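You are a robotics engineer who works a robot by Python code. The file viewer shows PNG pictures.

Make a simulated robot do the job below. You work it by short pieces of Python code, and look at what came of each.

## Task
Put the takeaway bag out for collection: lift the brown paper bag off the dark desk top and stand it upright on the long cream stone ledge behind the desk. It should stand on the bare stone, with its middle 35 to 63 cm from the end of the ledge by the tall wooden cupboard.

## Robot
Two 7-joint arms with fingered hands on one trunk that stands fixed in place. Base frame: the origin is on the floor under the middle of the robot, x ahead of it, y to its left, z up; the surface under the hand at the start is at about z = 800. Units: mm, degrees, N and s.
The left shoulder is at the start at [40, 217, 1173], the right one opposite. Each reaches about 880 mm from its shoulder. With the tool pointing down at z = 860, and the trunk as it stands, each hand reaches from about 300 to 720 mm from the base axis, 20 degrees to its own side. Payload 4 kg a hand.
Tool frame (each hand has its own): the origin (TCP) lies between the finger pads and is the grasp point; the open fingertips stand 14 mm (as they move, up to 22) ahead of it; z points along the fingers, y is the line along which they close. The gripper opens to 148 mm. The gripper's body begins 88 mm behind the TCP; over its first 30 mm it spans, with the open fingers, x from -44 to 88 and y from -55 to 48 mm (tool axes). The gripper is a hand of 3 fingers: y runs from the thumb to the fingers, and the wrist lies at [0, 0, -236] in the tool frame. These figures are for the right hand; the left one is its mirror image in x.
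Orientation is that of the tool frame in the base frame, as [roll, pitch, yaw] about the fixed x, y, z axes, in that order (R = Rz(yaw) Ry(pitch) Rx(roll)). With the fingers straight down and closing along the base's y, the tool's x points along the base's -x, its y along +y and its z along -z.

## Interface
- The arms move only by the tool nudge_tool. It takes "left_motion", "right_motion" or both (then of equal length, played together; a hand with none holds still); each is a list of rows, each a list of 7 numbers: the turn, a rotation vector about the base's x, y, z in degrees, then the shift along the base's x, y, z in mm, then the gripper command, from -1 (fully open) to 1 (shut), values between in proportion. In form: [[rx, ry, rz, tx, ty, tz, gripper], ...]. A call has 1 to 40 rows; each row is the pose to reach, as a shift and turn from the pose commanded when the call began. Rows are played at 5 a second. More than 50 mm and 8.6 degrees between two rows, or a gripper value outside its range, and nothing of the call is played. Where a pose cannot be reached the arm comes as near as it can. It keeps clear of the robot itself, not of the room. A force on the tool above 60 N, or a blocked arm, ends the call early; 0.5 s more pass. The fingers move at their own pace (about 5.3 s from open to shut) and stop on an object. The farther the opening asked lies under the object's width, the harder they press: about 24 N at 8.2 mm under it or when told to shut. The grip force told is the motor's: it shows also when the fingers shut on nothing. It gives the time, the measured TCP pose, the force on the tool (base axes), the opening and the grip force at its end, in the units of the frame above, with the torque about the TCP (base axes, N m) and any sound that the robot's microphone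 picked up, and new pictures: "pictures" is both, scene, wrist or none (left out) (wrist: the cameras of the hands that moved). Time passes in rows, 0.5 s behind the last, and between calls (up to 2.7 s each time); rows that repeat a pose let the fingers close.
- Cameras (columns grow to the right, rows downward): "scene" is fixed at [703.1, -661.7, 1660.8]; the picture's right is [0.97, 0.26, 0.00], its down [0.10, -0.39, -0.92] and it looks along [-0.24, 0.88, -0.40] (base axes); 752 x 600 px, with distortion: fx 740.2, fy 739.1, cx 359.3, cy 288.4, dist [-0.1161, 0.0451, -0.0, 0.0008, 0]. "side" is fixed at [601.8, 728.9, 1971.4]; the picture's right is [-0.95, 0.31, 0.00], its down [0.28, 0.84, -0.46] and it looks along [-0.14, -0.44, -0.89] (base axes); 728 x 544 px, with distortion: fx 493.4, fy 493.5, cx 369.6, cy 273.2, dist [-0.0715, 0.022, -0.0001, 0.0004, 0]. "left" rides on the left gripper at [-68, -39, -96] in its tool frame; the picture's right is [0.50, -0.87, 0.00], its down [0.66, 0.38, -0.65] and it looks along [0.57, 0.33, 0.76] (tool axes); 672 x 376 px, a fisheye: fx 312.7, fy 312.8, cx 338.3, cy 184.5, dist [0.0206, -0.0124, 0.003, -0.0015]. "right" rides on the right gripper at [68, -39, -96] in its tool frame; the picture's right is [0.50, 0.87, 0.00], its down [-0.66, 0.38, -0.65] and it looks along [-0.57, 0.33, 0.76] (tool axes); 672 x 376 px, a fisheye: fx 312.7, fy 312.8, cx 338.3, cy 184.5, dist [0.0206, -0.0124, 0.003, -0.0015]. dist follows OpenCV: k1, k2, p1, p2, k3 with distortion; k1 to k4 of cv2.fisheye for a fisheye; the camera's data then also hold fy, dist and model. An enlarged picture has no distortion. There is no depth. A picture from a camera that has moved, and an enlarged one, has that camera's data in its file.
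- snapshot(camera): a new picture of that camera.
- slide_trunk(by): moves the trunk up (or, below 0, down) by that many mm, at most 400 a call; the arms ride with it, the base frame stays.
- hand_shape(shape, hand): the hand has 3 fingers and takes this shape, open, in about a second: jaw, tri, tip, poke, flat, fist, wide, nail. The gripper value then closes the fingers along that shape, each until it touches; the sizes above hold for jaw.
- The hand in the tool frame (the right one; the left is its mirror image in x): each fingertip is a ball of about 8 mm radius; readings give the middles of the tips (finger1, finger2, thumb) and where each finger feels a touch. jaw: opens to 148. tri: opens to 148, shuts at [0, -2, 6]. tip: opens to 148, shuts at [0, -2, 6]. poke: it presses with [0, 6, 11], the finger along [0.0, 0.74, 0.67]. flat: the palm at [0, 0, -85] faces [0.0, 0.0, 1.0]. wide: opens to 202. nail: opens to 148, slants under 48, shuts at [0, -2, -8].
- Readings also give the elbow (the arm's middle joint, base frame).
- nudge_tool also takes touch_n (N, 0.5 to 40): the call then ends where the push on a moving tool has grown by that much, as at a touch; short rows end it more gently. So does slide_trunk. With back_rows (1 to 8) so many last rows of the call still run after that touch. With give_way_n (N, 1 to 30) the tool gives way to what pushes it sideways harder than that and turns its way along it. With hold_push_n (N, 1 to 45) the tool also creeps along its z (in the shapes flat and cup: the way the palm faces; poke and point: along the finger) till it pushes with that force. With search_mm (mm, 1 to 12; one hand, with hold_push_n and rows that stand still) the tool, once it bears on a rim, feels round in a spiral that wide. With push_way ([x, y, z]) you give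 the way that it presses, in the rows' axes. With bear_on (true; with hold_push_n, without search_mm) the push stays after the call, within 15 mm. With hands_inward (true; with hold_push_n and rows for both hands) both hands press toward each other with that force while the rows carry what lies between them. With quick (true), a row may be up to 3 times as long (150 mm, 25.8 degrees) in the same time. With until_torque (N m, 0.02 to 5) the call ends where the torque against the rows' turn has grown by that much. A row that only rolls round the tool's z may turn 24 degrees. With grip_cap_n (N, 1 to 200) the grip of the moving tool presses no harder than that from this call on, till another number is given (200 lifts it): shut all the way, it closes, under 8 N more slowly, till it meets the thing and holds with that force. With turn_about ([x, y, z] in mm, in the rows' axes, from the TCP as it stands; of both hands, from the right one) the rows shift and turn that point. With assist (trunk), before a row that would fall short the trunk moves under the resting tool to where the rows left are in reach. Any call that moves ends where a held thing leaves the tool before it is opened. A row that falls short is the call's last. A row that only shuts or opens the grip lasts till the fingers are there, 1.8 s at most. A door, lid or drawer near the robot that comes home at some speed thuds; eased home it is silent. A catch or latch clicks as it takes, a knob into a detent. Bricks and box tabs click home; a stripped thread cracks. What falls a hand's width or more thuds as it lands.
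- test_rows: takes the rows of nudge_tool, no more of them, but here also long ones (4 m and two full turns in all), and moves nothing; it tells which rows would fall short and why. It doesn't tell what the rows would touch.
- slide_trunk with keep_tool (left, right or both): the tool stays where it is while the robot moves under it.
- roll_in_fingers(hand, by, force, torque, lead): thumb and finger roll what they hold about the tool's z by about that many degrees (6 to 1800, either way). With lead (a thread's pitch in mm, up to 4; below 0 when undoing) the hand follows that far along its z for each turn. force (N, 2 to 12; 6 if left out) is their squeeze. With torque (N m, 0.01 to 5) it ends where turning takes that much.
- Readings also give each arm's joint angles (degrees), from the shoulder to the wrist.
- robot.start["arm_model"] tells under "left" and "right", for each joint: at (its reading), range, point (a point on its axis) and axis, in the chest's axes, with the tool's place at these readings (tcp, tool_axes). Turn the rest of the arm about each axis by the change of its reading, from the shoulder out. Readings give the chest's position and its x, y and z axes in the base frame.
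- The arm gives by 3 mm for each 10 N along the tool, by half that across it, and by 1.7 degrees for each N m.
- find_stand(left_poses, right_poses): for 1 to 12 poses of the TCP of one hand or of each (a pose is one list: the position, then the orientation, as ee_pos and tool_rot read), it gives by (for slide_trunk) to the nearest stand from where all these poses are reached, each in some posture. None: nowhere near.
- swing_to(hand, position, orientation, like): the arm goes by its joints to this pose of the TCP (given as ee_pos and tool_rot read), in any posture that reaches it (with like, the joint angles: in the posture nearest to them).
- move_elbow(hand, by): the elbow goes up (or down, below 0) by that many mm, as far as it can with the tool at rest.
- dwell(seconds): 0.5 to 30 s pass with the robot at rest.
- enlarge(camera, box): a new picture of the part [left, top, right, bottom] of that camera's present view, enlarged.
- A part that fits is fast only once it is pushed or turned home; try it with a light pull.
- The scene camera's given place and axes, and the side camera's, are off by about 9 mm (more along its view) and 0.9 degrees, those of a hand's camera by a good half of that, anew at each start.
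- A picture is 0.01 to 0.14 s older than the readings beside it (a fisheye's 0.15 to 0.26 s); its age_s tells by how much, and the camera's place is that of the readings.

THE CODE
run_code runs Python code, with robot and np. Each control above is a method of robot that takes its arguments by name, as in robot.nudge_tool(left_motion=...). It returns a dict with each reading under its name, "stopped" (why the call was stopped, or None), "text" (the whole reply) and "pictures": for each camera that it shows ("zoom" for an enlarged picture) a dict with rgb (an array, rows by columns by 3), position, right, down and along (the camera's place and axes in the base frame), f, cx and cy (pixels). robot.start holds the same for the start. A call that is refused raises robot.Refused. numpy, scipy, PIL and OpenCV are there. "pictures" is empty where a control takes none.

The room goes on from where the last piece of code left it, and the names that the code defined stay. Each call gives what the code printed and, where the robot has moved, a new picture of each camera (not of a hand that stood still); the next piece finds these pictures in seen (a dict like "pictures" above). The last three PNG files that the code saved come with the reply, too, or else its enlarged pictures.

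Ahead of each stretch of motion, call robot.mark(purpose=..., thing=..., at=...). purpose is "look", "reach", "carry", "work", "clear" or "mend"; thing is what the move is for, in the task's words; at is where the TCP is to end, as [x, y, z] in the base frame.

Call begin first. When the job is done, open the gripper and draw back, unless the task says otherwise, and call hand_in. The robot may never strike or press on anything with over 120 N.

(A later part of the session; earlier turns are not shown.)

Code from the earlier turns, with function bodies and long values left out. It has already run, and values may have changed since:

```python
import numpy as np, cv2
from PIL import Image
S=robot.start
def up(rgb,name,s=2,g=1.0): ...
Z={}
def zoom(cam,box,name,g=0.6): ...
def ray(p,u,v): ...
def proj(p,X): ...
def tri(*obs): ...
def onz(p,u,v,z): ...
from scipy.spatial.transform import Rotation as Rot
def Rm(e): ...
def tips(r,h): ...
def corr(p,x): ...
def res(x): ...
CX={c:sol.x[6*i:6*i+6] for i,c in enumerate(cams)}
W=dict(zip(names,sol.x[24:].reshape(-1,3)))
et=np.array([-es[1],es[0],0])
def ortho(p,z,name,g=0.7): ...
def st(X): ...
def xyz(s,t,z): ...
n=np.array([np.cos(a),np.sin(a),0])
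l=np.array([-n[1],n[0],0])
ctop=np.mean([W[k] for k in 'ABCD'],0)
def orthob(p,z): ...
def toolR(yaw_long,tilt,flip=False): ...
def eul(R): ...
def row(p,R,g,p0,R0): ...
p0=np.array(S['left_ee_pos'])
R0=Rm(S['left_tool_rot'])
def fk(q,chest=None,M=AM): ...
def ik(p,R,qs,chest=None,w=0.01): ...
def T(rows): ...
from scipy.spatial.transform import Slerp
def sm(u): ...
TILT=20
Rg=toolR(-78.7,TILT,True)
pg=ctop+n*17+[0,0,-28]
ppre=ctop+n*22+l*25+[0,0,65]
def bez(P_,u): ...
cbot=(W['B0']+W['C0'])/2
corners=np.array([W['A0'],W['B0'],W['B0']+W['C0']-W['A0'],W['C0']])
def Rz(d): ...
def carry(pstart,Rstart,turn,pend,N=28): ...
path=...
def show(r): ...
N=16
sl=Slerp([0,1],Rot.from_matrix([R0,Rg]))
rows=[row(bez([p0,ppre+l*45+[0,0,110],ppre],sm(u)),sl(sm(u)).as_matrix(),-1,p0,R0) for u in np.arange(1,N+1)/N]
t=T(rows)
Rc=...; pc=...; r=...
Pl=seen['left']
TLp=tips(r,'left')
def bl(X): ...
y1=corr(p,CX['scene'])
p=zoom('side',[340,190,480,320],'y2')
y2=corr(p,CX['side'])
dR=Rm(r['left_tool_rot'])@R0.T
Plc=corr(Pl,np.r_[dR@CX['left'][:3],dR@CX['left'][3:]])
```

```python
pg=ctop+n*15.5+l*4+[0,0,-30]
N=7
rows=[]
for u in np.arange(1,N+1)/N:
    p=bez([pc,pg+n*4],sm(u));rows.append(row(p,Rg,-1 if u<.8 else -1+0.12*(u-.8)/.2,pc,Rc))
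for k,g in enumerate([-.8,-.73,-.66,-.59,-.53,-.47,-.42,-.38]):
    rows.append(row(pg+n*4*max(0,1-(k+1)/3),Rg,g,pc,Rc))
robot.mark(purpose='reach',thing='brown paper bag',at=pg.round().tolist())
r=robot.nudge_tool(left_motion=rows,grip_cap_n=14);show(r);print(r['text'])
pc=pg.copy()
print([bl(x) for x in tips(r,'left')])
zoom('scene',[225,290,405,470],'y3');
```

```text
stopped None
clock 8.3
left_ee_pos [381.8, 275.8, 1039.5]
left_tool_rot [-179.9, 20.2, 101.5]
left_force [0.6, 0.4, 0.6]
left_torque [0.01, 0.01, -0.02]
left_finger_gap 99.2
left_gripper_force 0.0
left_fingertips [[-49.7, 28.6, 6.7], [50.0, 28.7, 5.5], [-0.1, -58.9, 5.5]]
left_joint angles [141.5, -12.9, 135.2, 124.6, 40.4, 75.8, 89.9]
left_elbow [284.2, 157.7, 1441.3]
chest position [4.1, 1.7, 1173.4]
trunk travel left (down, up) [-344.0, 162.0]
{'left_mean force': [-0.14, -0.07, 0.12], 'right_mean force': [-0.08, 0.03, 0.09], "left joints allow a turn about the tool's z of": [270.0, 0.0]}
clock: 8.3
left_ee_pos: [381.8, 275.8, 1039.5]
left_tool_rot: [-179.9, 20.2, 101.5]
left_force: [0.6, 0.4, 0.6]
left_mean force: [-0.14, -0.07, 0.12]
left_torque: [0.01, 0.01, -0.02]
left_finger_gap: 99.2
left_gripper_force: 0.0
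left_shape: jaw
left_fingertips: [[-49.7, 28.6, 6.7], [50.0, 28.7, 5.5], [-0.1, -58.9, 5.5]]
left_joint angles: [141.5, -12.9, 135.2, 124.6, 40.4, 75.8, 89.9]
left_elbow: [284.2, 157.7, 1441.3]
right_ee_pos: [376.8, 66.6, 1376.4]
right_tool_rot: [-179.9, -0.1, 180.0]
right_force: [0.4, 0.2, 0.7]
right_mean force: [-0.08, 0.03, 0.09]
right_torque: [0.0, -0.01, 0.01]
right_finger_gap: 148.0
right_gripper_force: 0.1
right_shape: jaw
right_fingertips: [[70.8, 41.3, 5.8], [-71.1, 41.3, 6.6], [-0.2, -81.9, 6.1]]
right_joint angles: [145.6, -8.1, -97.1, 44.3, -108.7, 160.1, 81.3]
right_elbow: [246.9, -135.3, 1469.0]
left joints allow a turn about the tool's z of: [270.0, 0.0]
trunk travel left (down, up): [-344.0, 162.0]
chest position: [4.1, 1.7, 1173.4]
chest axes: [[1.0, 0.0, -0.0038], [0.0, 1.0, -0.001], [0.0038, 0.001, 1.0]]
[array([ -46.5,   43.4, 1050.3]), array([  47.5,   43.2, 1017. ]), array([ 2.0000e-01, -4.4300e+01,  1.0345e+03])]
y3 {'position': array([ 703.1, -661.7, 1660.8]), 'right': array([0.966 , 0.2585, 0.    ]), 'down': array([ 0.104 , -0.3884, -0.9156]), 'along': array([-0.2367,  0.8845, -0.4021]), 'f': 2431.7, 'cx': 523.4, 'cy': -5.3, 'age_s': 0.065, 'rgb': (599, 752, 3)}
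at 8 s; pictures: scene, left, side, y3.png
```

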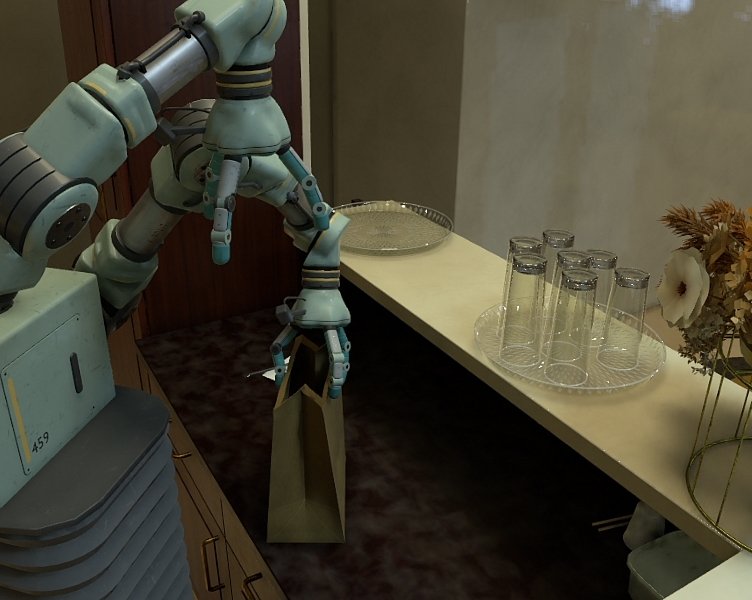

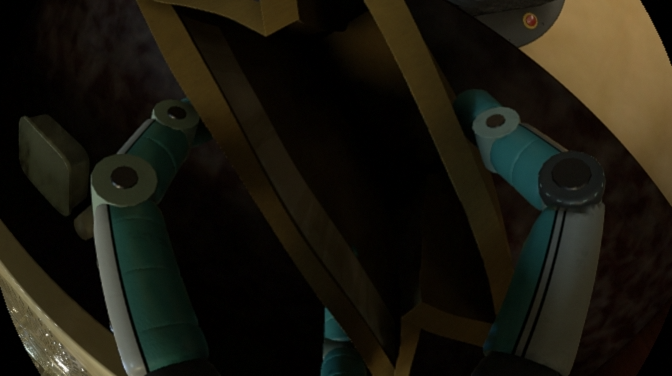

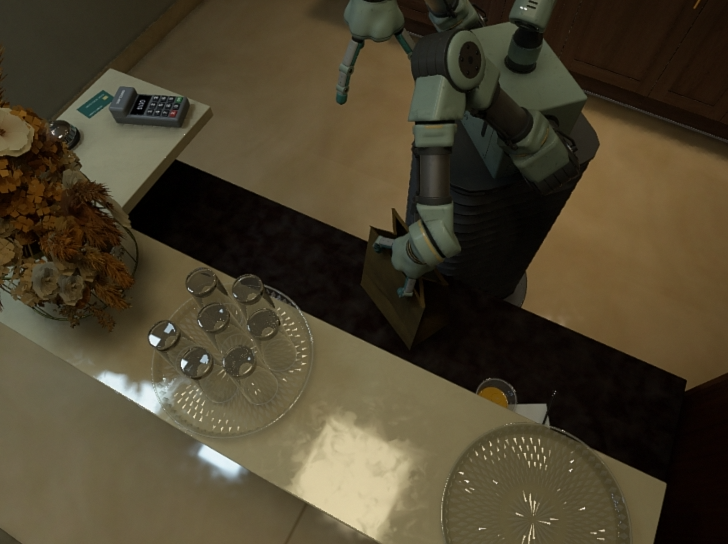

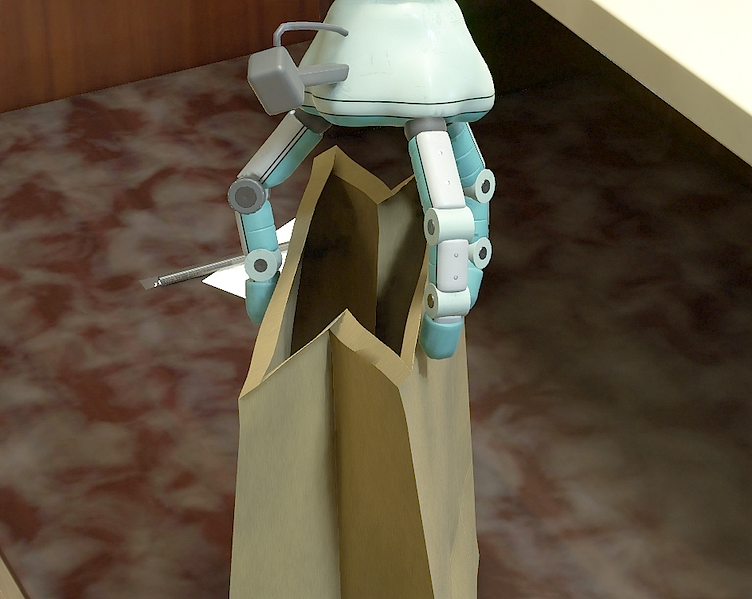

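```python
G=-0.12
rows=[row(pc,Rc,g,pc,Rc) for g in [-.31,-.24,-.18,G]]
r=robot.nudge_tool(left_motion=rows,grip_cap_n=14);show(r)
print([bl(x) for x in tips(r,'left')])
zoom('scene',[200,290,440,560],'y4');
```

```text
stopped None
clock 10.2
left_ee_pos [381.8, 275.8, 1039.5]
left_tool_rot [-180.0, 20.2, 101.5]
left_force [0.3, 0.3, -0.2]
left_torque [0.03, 0.0, -0.02]
left_finger_gap 81.9
left_gripper_force 0.0
left_fingertips [[-42.9, 24.1, 6.2], [43.3, 25.0, 5.8], [0.6, -49.0, 5.2]]
left_joint angles [141.5, -12.9, 135.2, 124.6, 40.4, 75.8, 89.9]
left_elbow [284.2, 157.7, 1441.3]
chest position [4.1, 1.7, 1173.4]
trunk travel left (down, up) [-344.0, 162.0]
{'left_mean force': [-0.03, 0.0, -0.02], 'right_mean force': [0.08, -0.02, -0.13], "left joints allow a turn about the tool's z of": [270.0, 0.0]}
[array([ -40. ,   38.9, 1048.5]), array([  41.1,   39.5, 1019.1]), array([ 9.0000e-01, -3.4300e+01,  1.0344e+03])]
y4 {'position': array([ 703.1, -661.7, 1660.8]), 'right': array([0.966 , 0.2585, 0.    ]), 'down': array([ 0.104 , -0.3884, -0.9156]), 'along': array([-0.2367,  0.8845, -0.4021]), 'f': 1605.4, 'cx': 463.5, 'cy': -3.5, 'age_s': 0.058, 'rgb': (599, 752, 3)}
at 10 s; pictures: scene, left, side, y4.png
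```

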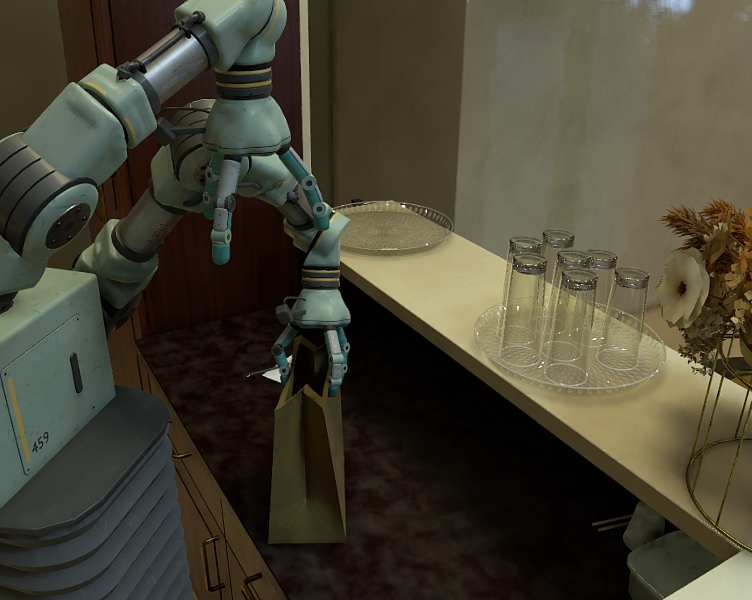

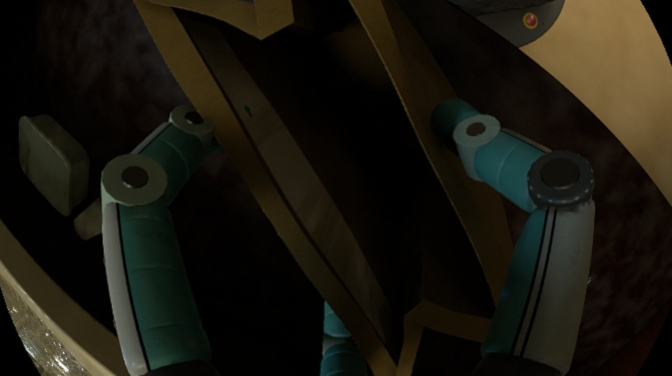

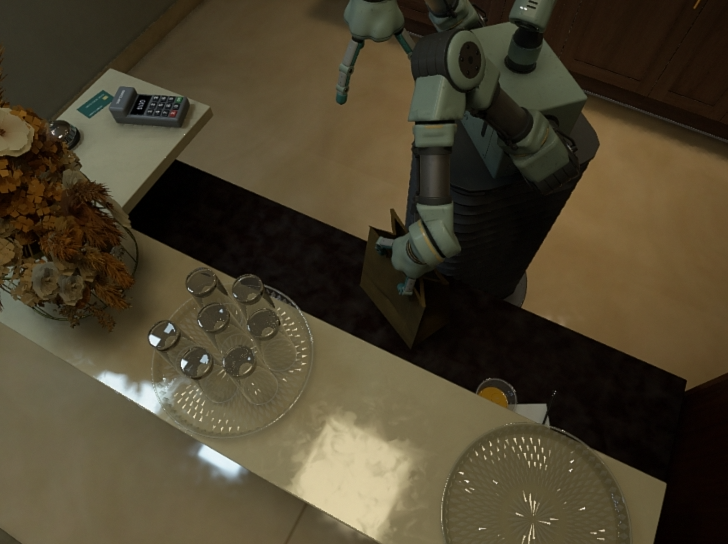

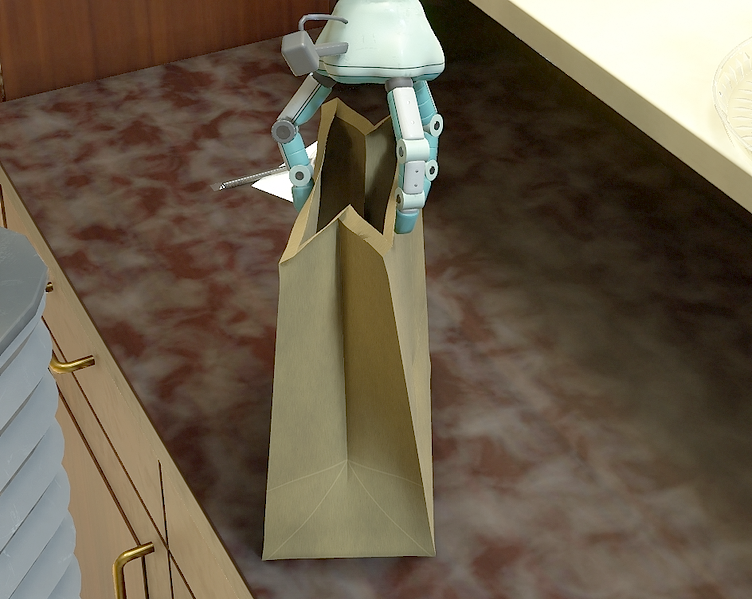

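```python
y4=corr(Z['y4'],CX['scene'])
print(onz(y4,262,560,807),onz(y4,435,556,807),W['A0'],W['B0'],bl(cbot))
G=1.0
pg2=ctop+n*(-5)+l*3+[0,0,-33]
N=15
rows=[row(pc+(pg2-pc)*u,Rc,-.12+1.12*u if u<1 else 1,pc,Rc) for u in np.arange(1,N+1)/N]
t=T(rows);print(t)
if 'every row' in t:
    robot.mark(purpose='reach',thing='brown paper bag',at=pg2.round().tolist())
    r=robot.nudge_tool(left_motion=rows,grip_cap_n=14);show(r);pc=pg2.copy()
    print([bl(x) for x in tips(r,'left')])
    zoom('scene',[200,290,440,560],'y5');zoom('side',[330,195,490,355],'y6');
```

```text
[330.6 146.7 807. ] [449.7 183.6 807. ] [327.87360242 148.2480539  806.72722049] [447.58093673 182.50574268 806.71341008] [  0.9 -10.  806.5]
every row is in reach
stopped None
clock 13.7
left_ee_pos [362.5, 272.0, 1037.7]
left_tool_rot [-179.9, 20.1, 101.6]
left_force [0.0, -0.4, 2.0]
left_torque [-0.01, 0.01, -0.04]
left_finger_gap 15.4
left_gripper_force 13.8
left_fingertips [[-5.7, 3.8, 2.4], [4.7, 2.9, 1.2], [-0.3, -10.7, 2.7]]
left_joint angles [142.6, -13.4, 134.6, 128.9, 41.6, 74.4, 87.0]
left_elbow [277.2, 153.5, 1445.8]
chest position [3.9, 1.6, 1173.4]
trunk travel left (down, up) [-344.0, 162.0]
{"left joints allow a turn about the tool's z of": [270.0, 0.0]}
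[array([  -3.8,   -1.2, 1037.4]), array([   6.4,   -2.1, 1035. ]), array([   1.1,  -15.7, 1035.3])]
y5 {'position': array([ 703.1, -661.7, 1660.8]), 'right': array([0.966 , 0.2585, 0.    ]), 'down': array([ 0.104 , -0.3884, -0.9156]), 'along': array([-0.2367,  0.8845, -0.4021]), 'f': 1605.4, 'cx': 463.5, 'cy': -3.5, 'age_s': 0.045, 'rgb': (599, 752, 3)}
y6 {'position': array([ 601.8,  728.9, 1971.4]), 'right': array([-0.9499,  0.3126,  0.    ]), 'down': array([ 0.2771,  0.8423, -0.4624]), 'along': array([-0.1445, -0.4392, -0.8867]), 'f': 1664.7, 'cx': 226.5, 'cy': 265.1, 'age_s': 0.042, 'rgb': (543, 728, 3)}
at 14 s; pictures: scene, left, side, y5.png, y6.png
```

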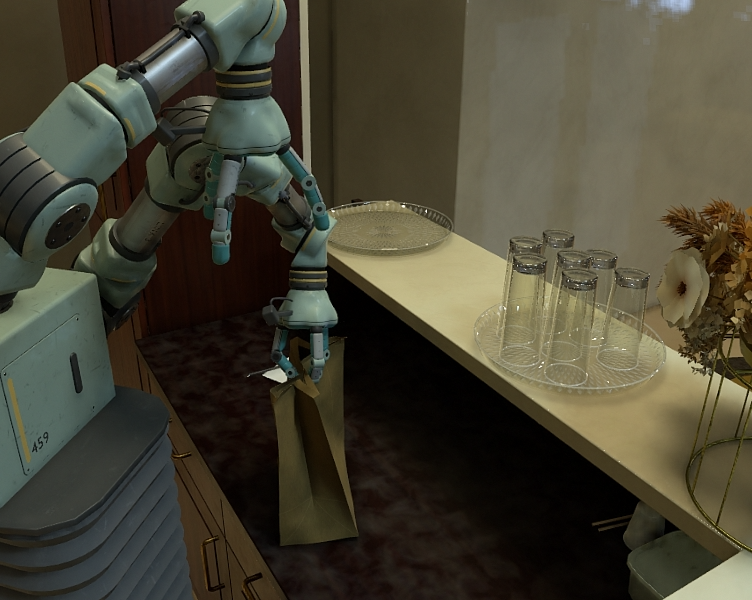

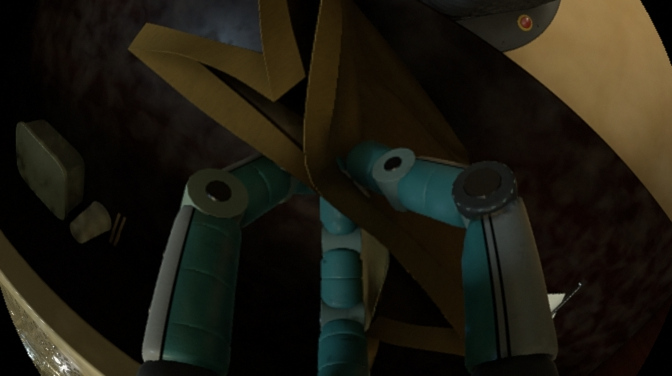

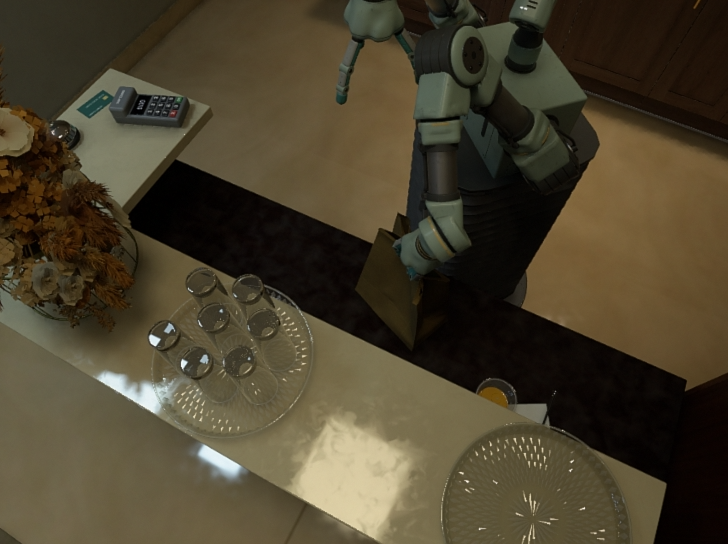

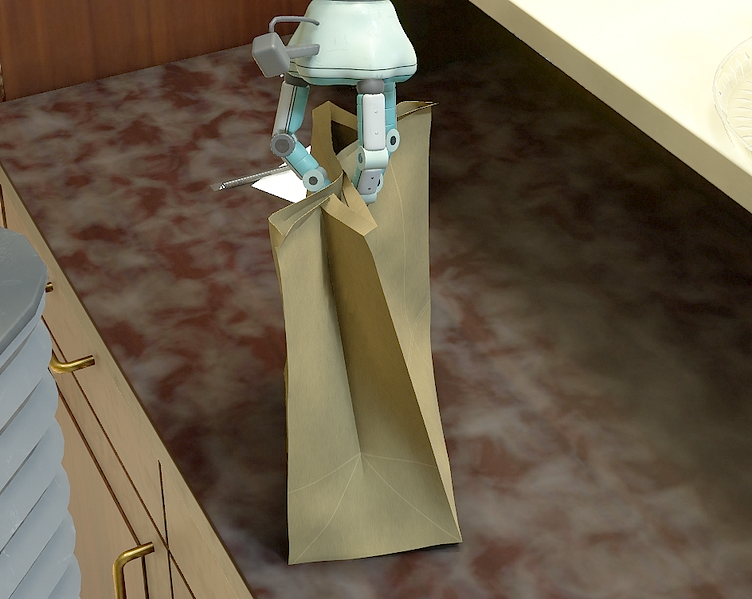

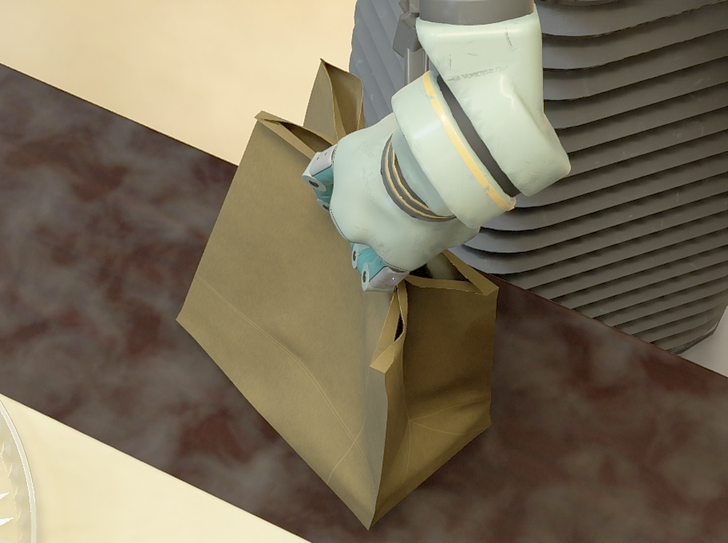

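```python
y5=corr(Z['y5'],CX['scene']);y6=corr(Z['y6'],CX['side'])
print('B0',tri((y5,462,542),(y6,177,320)))
pp=xyz(478,145,1091+230)
robot.mark(purpose='carry',thing='brown paper bag',at=pp.round().tolist())
N=6;pl=pc+[0,0,50]
r=robot.nudge_tool(left_motion=[row(pc+(pl-pc)*sm(u),Rc,1,pc,Rc) for u in np.arange(1,N+1)/N]);show(r);pc=pl.copy()
zoom('scene',[200,270,440,560],'y7');zoom('side',[330,185,490,355],'y8');
```

```text
B0 (array([467.1, 195.2, 813.9]), [0.4, 0.4])
stopped None
clock 15.6
left_ee_pos [360.4, 272.2, 1084.8]
left_tool_rot [-180.0, 20.1, 101.5]
left_force [0.5, -0.1, 0.2]
left_torque [0.01, 0.03, 0.0]
left_finger_gap 12.5
left_gripper_force 13.9
left_fingertips [[-5.7, 3.8, 2.4], [4.4, 3.9, 1.8], [0.0, -11.5, 4.0]]
left_joint angles [148.9, -14.9, 133.1, 125.5, 31.6, 80.6, 92.7]
left_elbow [242.3, 141.1, 1471.4]
chest position [3.9, 1.6, 1173.0]
trunk travel left (down, up) [-344.0, 162.0]
{"left joints allow a turn about the tool's z of": [280.0, -10.0]}
y7 {'position': array([ 703.1, -661.7, 1660.8]), 'right': array([0.966 , 0.2585, 0.    ]), 'down': array([ 0.104 , -0.3884, -0.9156]), 'along': array([-0.2367,  0.8845, -0.4021]), 'f': 1496.5, 'cx': 457.6, 'cy': 37.3, 'age_s': 0.089, 'rgb': (599, 752, 3)}
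y8 {'position': array([ 601.8,  728.9, 1971.4]), 'right': array([-0.9499,  0.3126,  0.    ]), 'down': array([ 0.2771,  0.8423, -0.4624]), 'along': array([-0.1445, -0.4392, -0.8867]), 'f': 1566.2, 'cx': 234.7, 'cy': 281.5, 'age_s': 0.086, 'rgb': (543, 728, 3)}
at 16 s; pictures: scene, left, side, y7.png, y8.png
```

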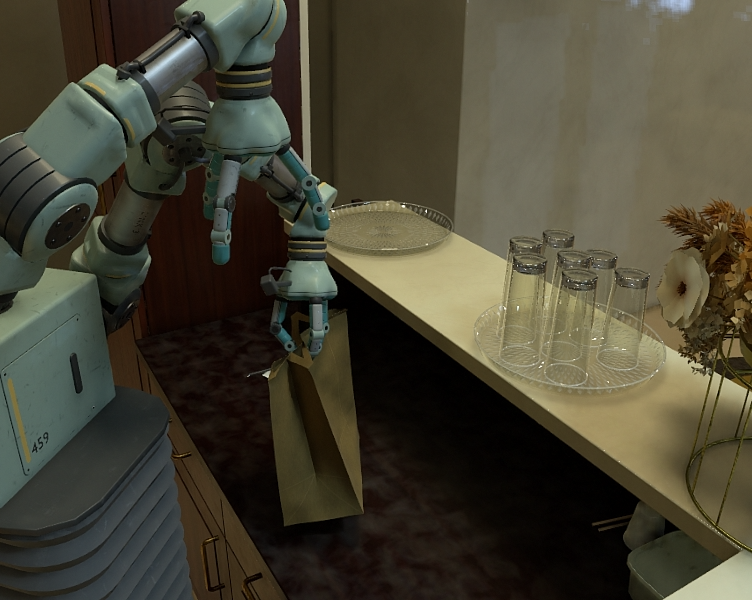

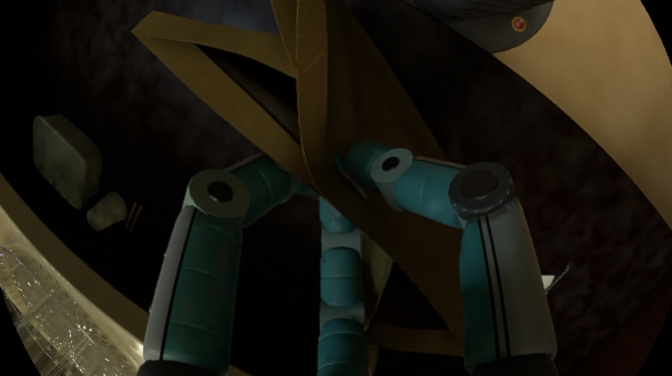

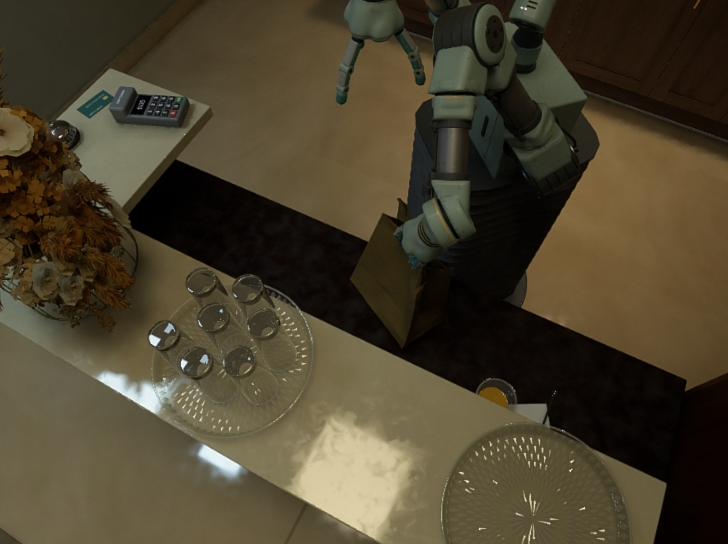

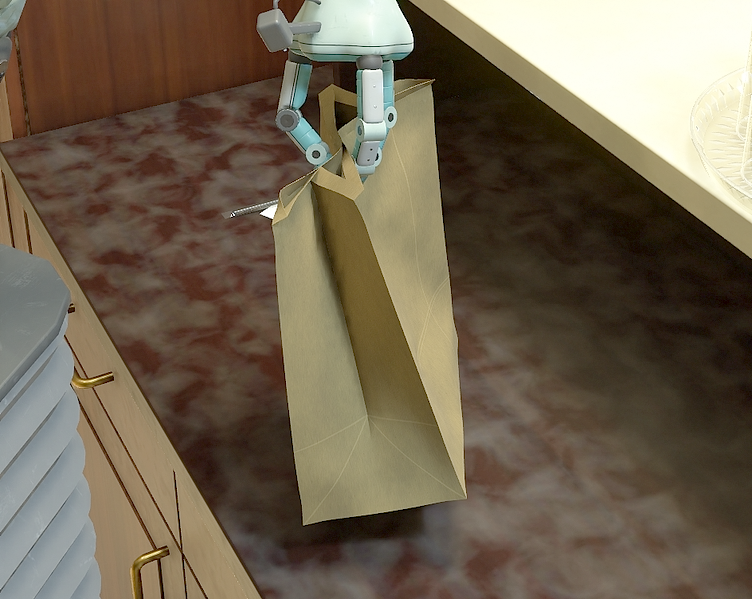

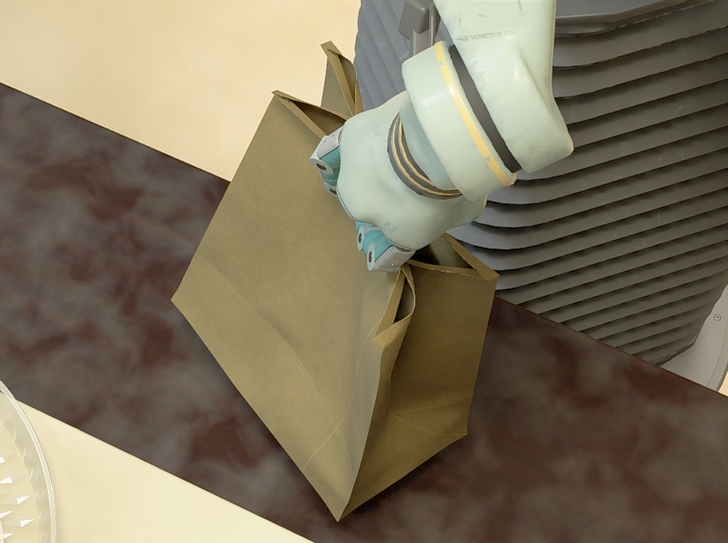

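```python
y7=corr(Z['y7'],CX['scene']);y8=corr(Z['y8'],CX['side'])
print('B0',tri((y7,466,499),(y8,171,300)),'D0',tri((y7,458,340),(y8,338,521)))
r=robot.slide_trunk(by=160);show(r);pc=pc+[0,0,160]
zoom('scene',[210,185,450,460],'y9');zoom('side',[320,160,500,350],'y10');
```

```text
B0 (array([477.2, 188.8, 868.7]), [0.8, 0.8]) D0 (array([412.8, 396.3, 854.9]), [0.3, 0.3])
stopped None
clock 18.2
left_ee_pos [361.2, 272.7, 1245.3]
left_tool_rot [-179.9, 20.2, 101.6]
left_force [0.6, -0.7, -0.9]
left_torque [0.01, 0.0, 0.02]
left_finger_gap 12.5
left_gripper_force 13.6
left_fingertips [[-5.7, 3.8, 2.4], [4.4, 3.9, 1.8], [0.0, -11.5, 4.0]]
left_joint angles [148.8, -15.0, 133.1, 125.7, 31.9, 80.4, 92.5]
left_elbow [245.7, 142.8, 1631.1]
chest position [5.0, 1.0, 1333.5]
trunk travel left (down, up) [-504.0, 2.0]
{}
y9 {'position': array([ 703.1, -661.7, 1660.8]), 'right': array([0.966 , 0.2585, 0.    ]), 'down': array([ 0.104 , -0.3884, -0.9156]), 'along': array([-0.2367,  0.8845, -0.4021]), 'f': 1594.2, 'cx': 440.2, 'cy': 224.6, 'age_s': 0.059, 'rgb': (599, 752, 3)}
y10 {'position': array([ 601.8,  728.9, 1971.4]), 'right': array([-0.9499,  0.3126,  0.    ]), 'down': array([ 0.2771,  0.8423, -0.4624]), 'along': array([-0.1445, -0.4392, -0.8867]), 'f': 1399.3, 'cx': 248.1, 'cy': 323.4, 'age_s': 0.056, 'rgb': (543, 728, 3)}
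at 18 s; pictures: scene, right, left, side, y9.png, y10.png
```

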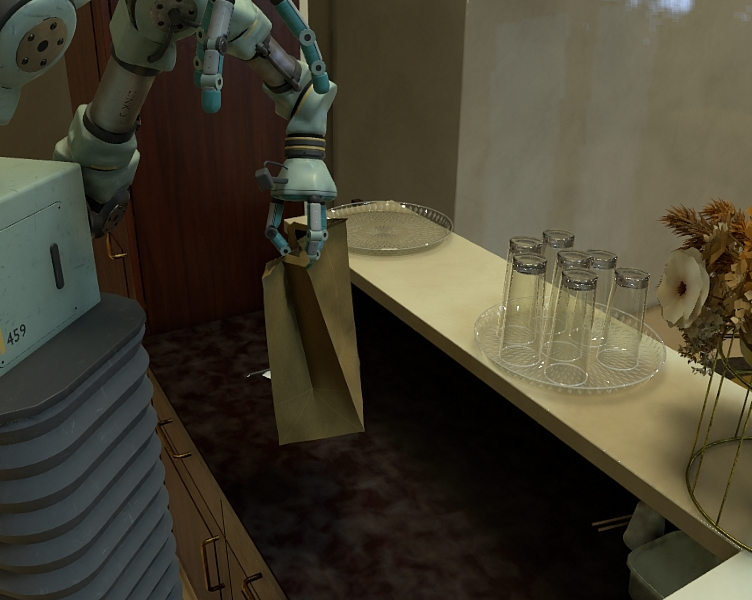

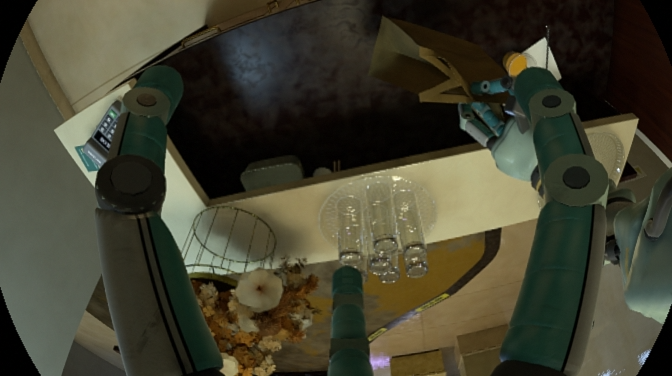

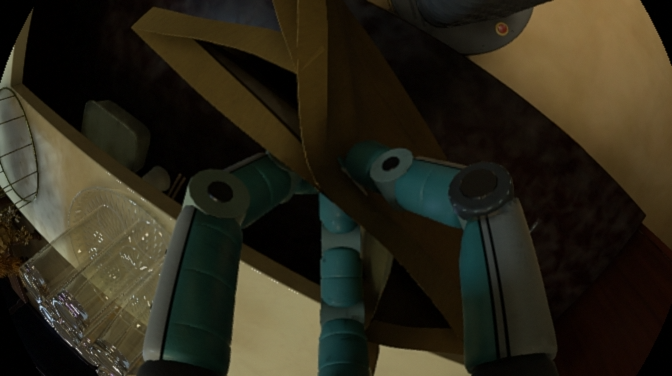

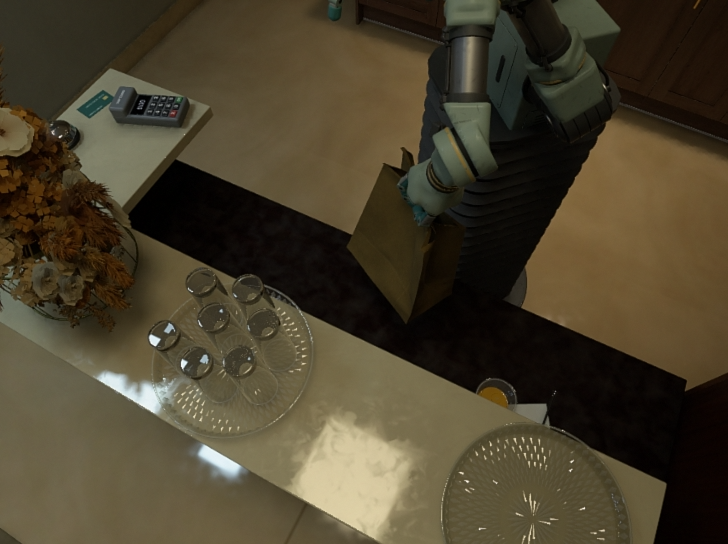

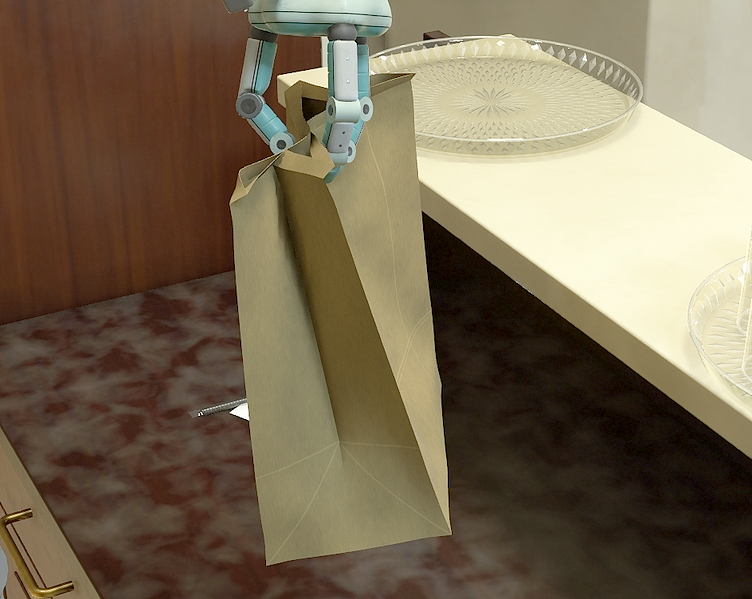

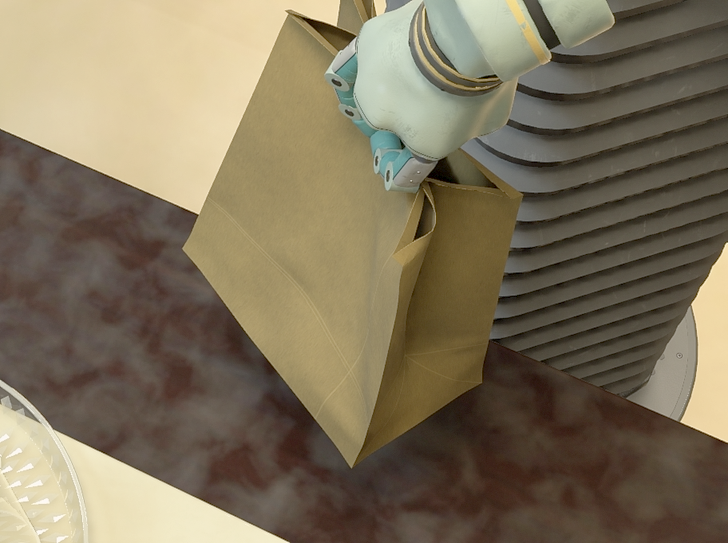

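```python
y9=corr(Z['y9'],CX['scene']);y10=corr(Z['y10'],CX['side']);Pr=corr(seen['right'],CX['right'])
B0=tri((y9,451,534),(y10,183,248),(Pr,369,75));D0=tri((y9,441,381),(y10,352,468));A0=tri((y9,266,565),(Pr,384,16))
print(A0,B0,D0)
A0,B0,D0=A0[0],B0[0],D0[0];C0=A0+D0-B0
print(C0,proj(y10,C0),np.linalg.norm(B0-A0),np.linalg.norm(B0-D0))
nb=np.cross(B0-A0,D0-B0);nb/=np.linalg.norm(nb);cb=(A0+D0)/2
pm=np.array(r['left_ee_pos'])
print('normal',nb,np.degrees(np.arccos(nb[2])),'tcp-base',pm-cb,(pm-cb)/np.linalg.norm(pm-cb))
ax=np.cross(nb,[0,0,1]);lev=ax/np.linalg.norm(ax)*np.arccos(nb[2])
cor=np.array([A0,B0,D0,C0])-pm
def carry2(turn,k=1.0,h=28,tt=143,N=30):
    Rl=Rot.from_rotvec(lev*k).as_matrix()
    pend=xyz(478,tt,1091)+Rz(turn)@Rl@(pm-cb)
    s0=st(pc);s1=st(pend+[0,0,h]);out=[]
    for u in np.arange(1,N+1)/N:
        z=s0[2]+(s1[2]+15-s0[2])*sm(u/.42)-15*sm((u-.65)/.35)
        out.append((xyz(s0[0]+(s1[0]-s0[0])*sm(u/.7),s0[1]+(s1[1]-s0[1])*sm((u-.2)/.8),z),Rz(turn*sm(u))@Rot.from_rotvec(lev*k*sm(u/.5)).as_matrix()@Rc))
    return out,pend
for turn in [95,100,105,110]:
    path,pend=carry2(turn);Rp=path[-1][1]
    print(turn,pend.round(),eul(Rp).round(),T([row(p,R,1,pc,Rc) for p,R in path]+[row(pend,Rp,1,pc,Rc),row(pend-Rp[:,2]*100,Rp,1,pc,Rc)]))
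```

```text
(array([ 358.3,  153.8, 1002.6]), [0.3, 0.3]) (array([ 477.2,  189.2, 1026.7]), [0.7, 1.5, 1.9]) (array([ 413.5,  397.2, 1015.2]), [0.7, 0.7])
[294.6 361.8 991.1] [[480.33470478 392.4589951 ]] 126.37713400769933 217.83925266122264
normal [-0.19690414 -0.00609687  0.98040379] 11.361494431678466 tcp-base [-24.7  -2.8 236.4] [-0.10391102 -0.01177939  0.99451684]
95 [ 550.  620. 1328.] [-168.   18. -160.] left hand would fall short: row 28, 29, 30, 31, 32 (row 28: joint 7 at its end (1 is at the shoulder); short by 7.0 mm and 1.0 degrees; no clear posture reaches the last pose from here; it does with t
100 [ 548.  620. 1328.] [-168.   18. -155.] left hand would fall short: row 28, 29, 30, 31, 32 (row 28: joint 7 at its end (1 is at the shoulder); short by 6.0 mm and 1.0 degrees; no clear posture reaches the last pose from here; it does with t
105 [ 546.  620. 1328.] [-168.   18. -150.] left hand would fall short: row 28, 29, 30, 31, 32 (row 28: joint 7 at its end (1 is at the shoulder); short by 3.0 mm and 1.0 degrees; another posture of the arm reaches the last pose; with assist th
110 [ 544.  619. 1328.] [-168.   18. -145.] left hand would fall short: row 28, 29, 30, 31, 32 (row 28: joint 6, 7 at its end (1 is at the shoulder); short by 3.0 mm and 1.0 degrees; another posture of the arm reaches the last pose; with assist
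at 18 s; pictures: scene, side
```

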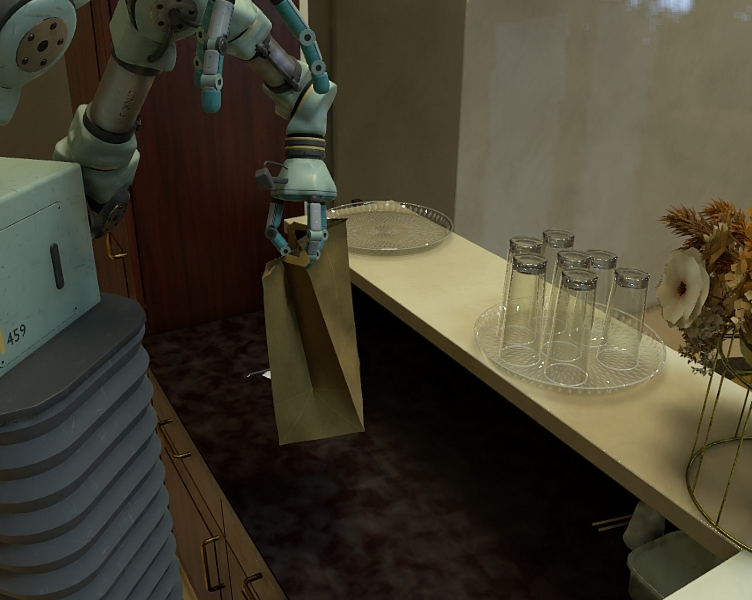

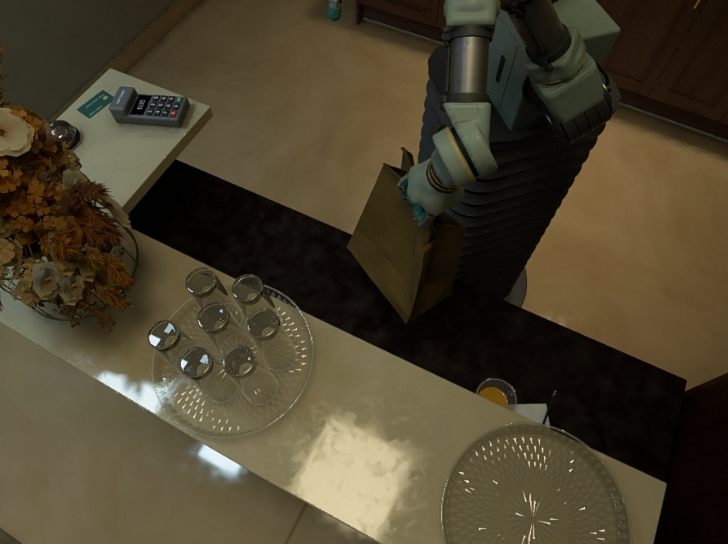

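```python
for k in [0.8,0.6,0.4,0]:
  for turn in [100,105,110]:
    path,pend=carry2(turn,k,tt=140);Rp=path[-1][1]
    print(k,turn,pend.round(),eul(Rp).round(),T([row(p,R,1,pc,Rc) for p,R in path]+[row(pend,Rp,1,pc,Rc),row(pend-Rp[:,2]*50-et*15,Rp,1,pc,Rc),row(pend+[0,0,95]-et*120,Rp,1,pc,Rc)])[:140])
```

```text
0.8 100 [ 548.  609. 1328.] [-171.   18. -156.] every row is in reach
0.8 105 [ 547.  609. 1328.] [-171.   18. -151.] every row is in reach
0.8 110 [ 546.  608. 1328.] [-171.   18. -146.] left hand would fall short: row 29, 30 (row 29: joint 6, 7 at its end (1 is at the shoulder); short by 4.0 mm and 1.0 degrees; another postu
0.6 100 [ 550.  599. 1329.] [-173.   19. -156.] every row is in reach
0.6 105 [ 550.  600. 1329.] [-173.   19. -151.] every row is in reach
0.6 110 [ 549.  600. 1329.] [-173.   19. -146.] every row is in reach
0.4 100 [ 552.  590. 1329.] [-175.   19. -157.] every row is in reach
0.4 105 [ 552.  591. 1329.] [-175.   19. -152.] every row is in reach
0.4 110 [ 553.  591. 1329.] [-175.   19. -147.] every row is in reach
0 100 [ 556.  572. 1327.] [-180.   20. -159.] every row is in reach
0 105 [ 558.  573. 1327.] [-180.   20. -154.] every row is in reach
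0 110 [ 560.  573. 1327.] [-180.   20. -149.] every row is in reach
at 18 s; pictures: scene, side
```

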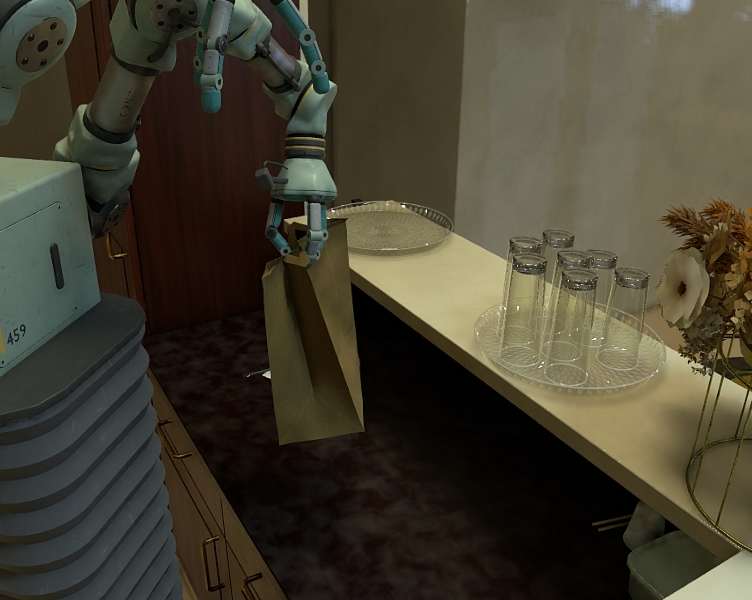

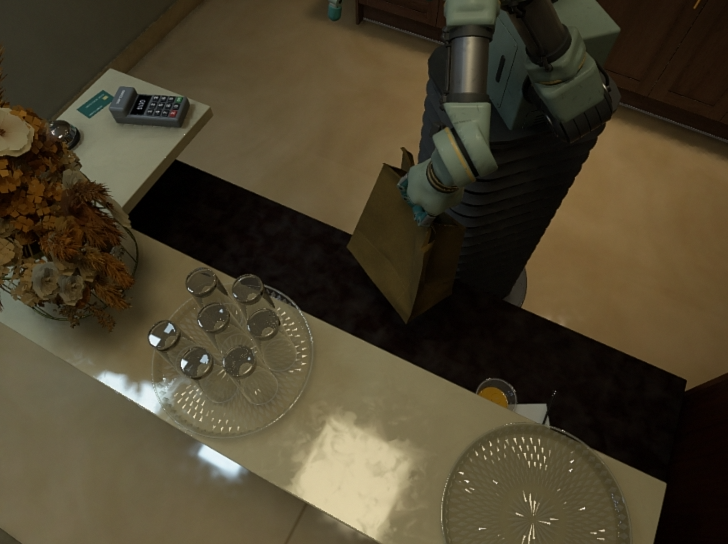

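```python
path,pend=carry2(107,0.6,h=30,tt=142);Rp=path[-1][1]
ok=True
for p,R in path:
    c=np.array([st(p+R@Rc.T@x) for x in cor])
    if c[:,1].max()>-30 and (c[:,2].min()<1110 or c[:,0].min()<345): ok=False
    print(c.min(0),c.max(0))
rows=[row(p,R,1,pc,Rc) for p,R in path]
t=T(rows+[row(pend,Rp,1,pc,Rc)]);print(ok,t)
if ok and 'every row' in t:
    robot.mark(purpose='carry',thing='brown paper bag',at=pend.round().tolist())
    r=robot.nudge_tool(left_motion=rows);show(r);pc,Rc=path[-1]
    print(pc,eul(Rc))
    zoom('scene',[350,90,580,330],'y11');zoom('side',[240,300,480,544],'y12');
```

```text
[ 464.  -305.8  992.7] [ 715.1  -95.6 1028. ]
[ 461.1 -305.1  999.4] [ 712.2  -97.3 1034. ]
[ 456.8 -303.9 1009.6] [ 707.5 -100.1 1043. ]
[ 451.3 -302.2 1022.5] [ 701.2 -104.  1054.4]
[ 445.1 -300.  1037.3] [ 693.5 -109.1 1067.4]
[ 438.7 -297.2 1053.2] [ 684.4 -115.5 1081.3]
[ 432.4 -291.9 1069.4] [ 674.2 -121.2 1095.5]
[ 426.7 -282.3 1085.1] [ 662.9 -124.8 1109.1]
[ 421.9 -268.7 1099.6] [ 650.8 -126.3 1121.4]
[ 418.3 -251.5 1111.9] [ 637.8 -125.8 1131.7]
[ 407.3 -249.2 1121.3] [ 633.1 -105.1 1139.3]
[ 395.6 -244.2 1126.9] [ 630.   -82.2 1143.4]
[ 385.4 -236.5 1128.3] [ 626.6  -57.4 1143.7]
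[ 376.7 -226.  1128.7] [ 622.9  -31.1 1143.3]
[ 369.6 -212.7 1128.9] [ 618.7   -3.6 1143.2]
[ 364.1 -197.2 1128.9] [ 613.9   24.4 1143.2]
[ 360.4 -180.  1128.9] [ 608.8   51.9 1143.2]
[ 358.5 -161.4 1128.9] [ 603.5   78.8 1143.2]
[ 358.6 -141.7 1128.9] [ 598.2  104.7 1143.2]
[ 360.5 -121.3 1128.8] [ 593.2  129.2 1143.1]
[ 364.2 -100.5 1128. ] [ 588.9  152.2 1142.4]
[ 368.9  -79.9 1126.7] [ 584.7  173.5 1141. ]
[ 373.9  -59.8 1125. ] [ 580.3  192.8 1139.3]
[ 378.8  -40.9 1123. ] [ 575.9  210.  1137.3]
[ 383.4  -23.5 1120.8] [ 571.6  225.1 1135.2]
[ 387.6   -8.2 1118.7] [ 567.8  237.7 1133.1]
[ 391.1    4.6 1116.8] [ 564.5  247.9 1131.2]
[ 393.8   14.2 1115.3] [ 562.   255.4 1129.6]
[ 395.5   20.3 1114.3] [ 560.4  260.1 1128.6]
[ 396.1   22.4 1113.9] [ 559.9  261.7 1128.2]
True every row is in reach
stopped None
clock 25.4
left_ee_pos [550.4, 602.4, 1360.6]
left_tool_rot [-172.9, 18.6, -149.3]
left_force [-0.4, 0.2, 0.4]
left_torque [-0.01, 0.0, -0.01]
left_finger_gap 12.4
left_gripper_force 14.5
left_fingertips [[-5.0, 4.4, 1.8], [5.1, 2.8, 1.6], [0.0, -11.5, 4.0]]
left_joint angles [100.2, 27.3, 33.5, 45.8, 68.0, 165.3, 170.6]
left_elbow [344.2, 399.0, 1411.9]
chest position [4.7, 3.4, 1333.2]
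trunk travel left (down, up) [-504.0, 2.0]
{"left joints allow a turn about the tool's z of": [360.0, 0.0]}
[ 550.91102625  601.01370848 1358.7       ] [-172.89966813   18.73201726 -149.34268976]
y11 {'position': array([ 703.1, -661.7, 1660.8]), 'right': array([0.966 , 0.2585, 0.    ]), 'down': array([ 0.104 , -0.3884, -0.9156]), 'along': array([-0.2367,  0.8845, -0.4021]), 'f': 1814.4, 'cx': 112.2, 'cy': 495.7, 'age_s': 0.086, 'rgb': (599, 752, 3)}
y12 {'position': array([ 601.8,  728.9, 1971.4]), 'right': array([-0.9499,  0.3126,  0.    ]), 'down': array([ 0.2771,  0.8423, -0.4624]), 'along': array([-0.1445, -0.4392, -0.8867]), 'f': 1067.9, 'cx': 385.5, 'cy': -58.1, 'age_s': 0.084, 'rgb': (543, 728, 3)}
at 25 s; pictures: scene, left, side, y11.png, y12.png
```

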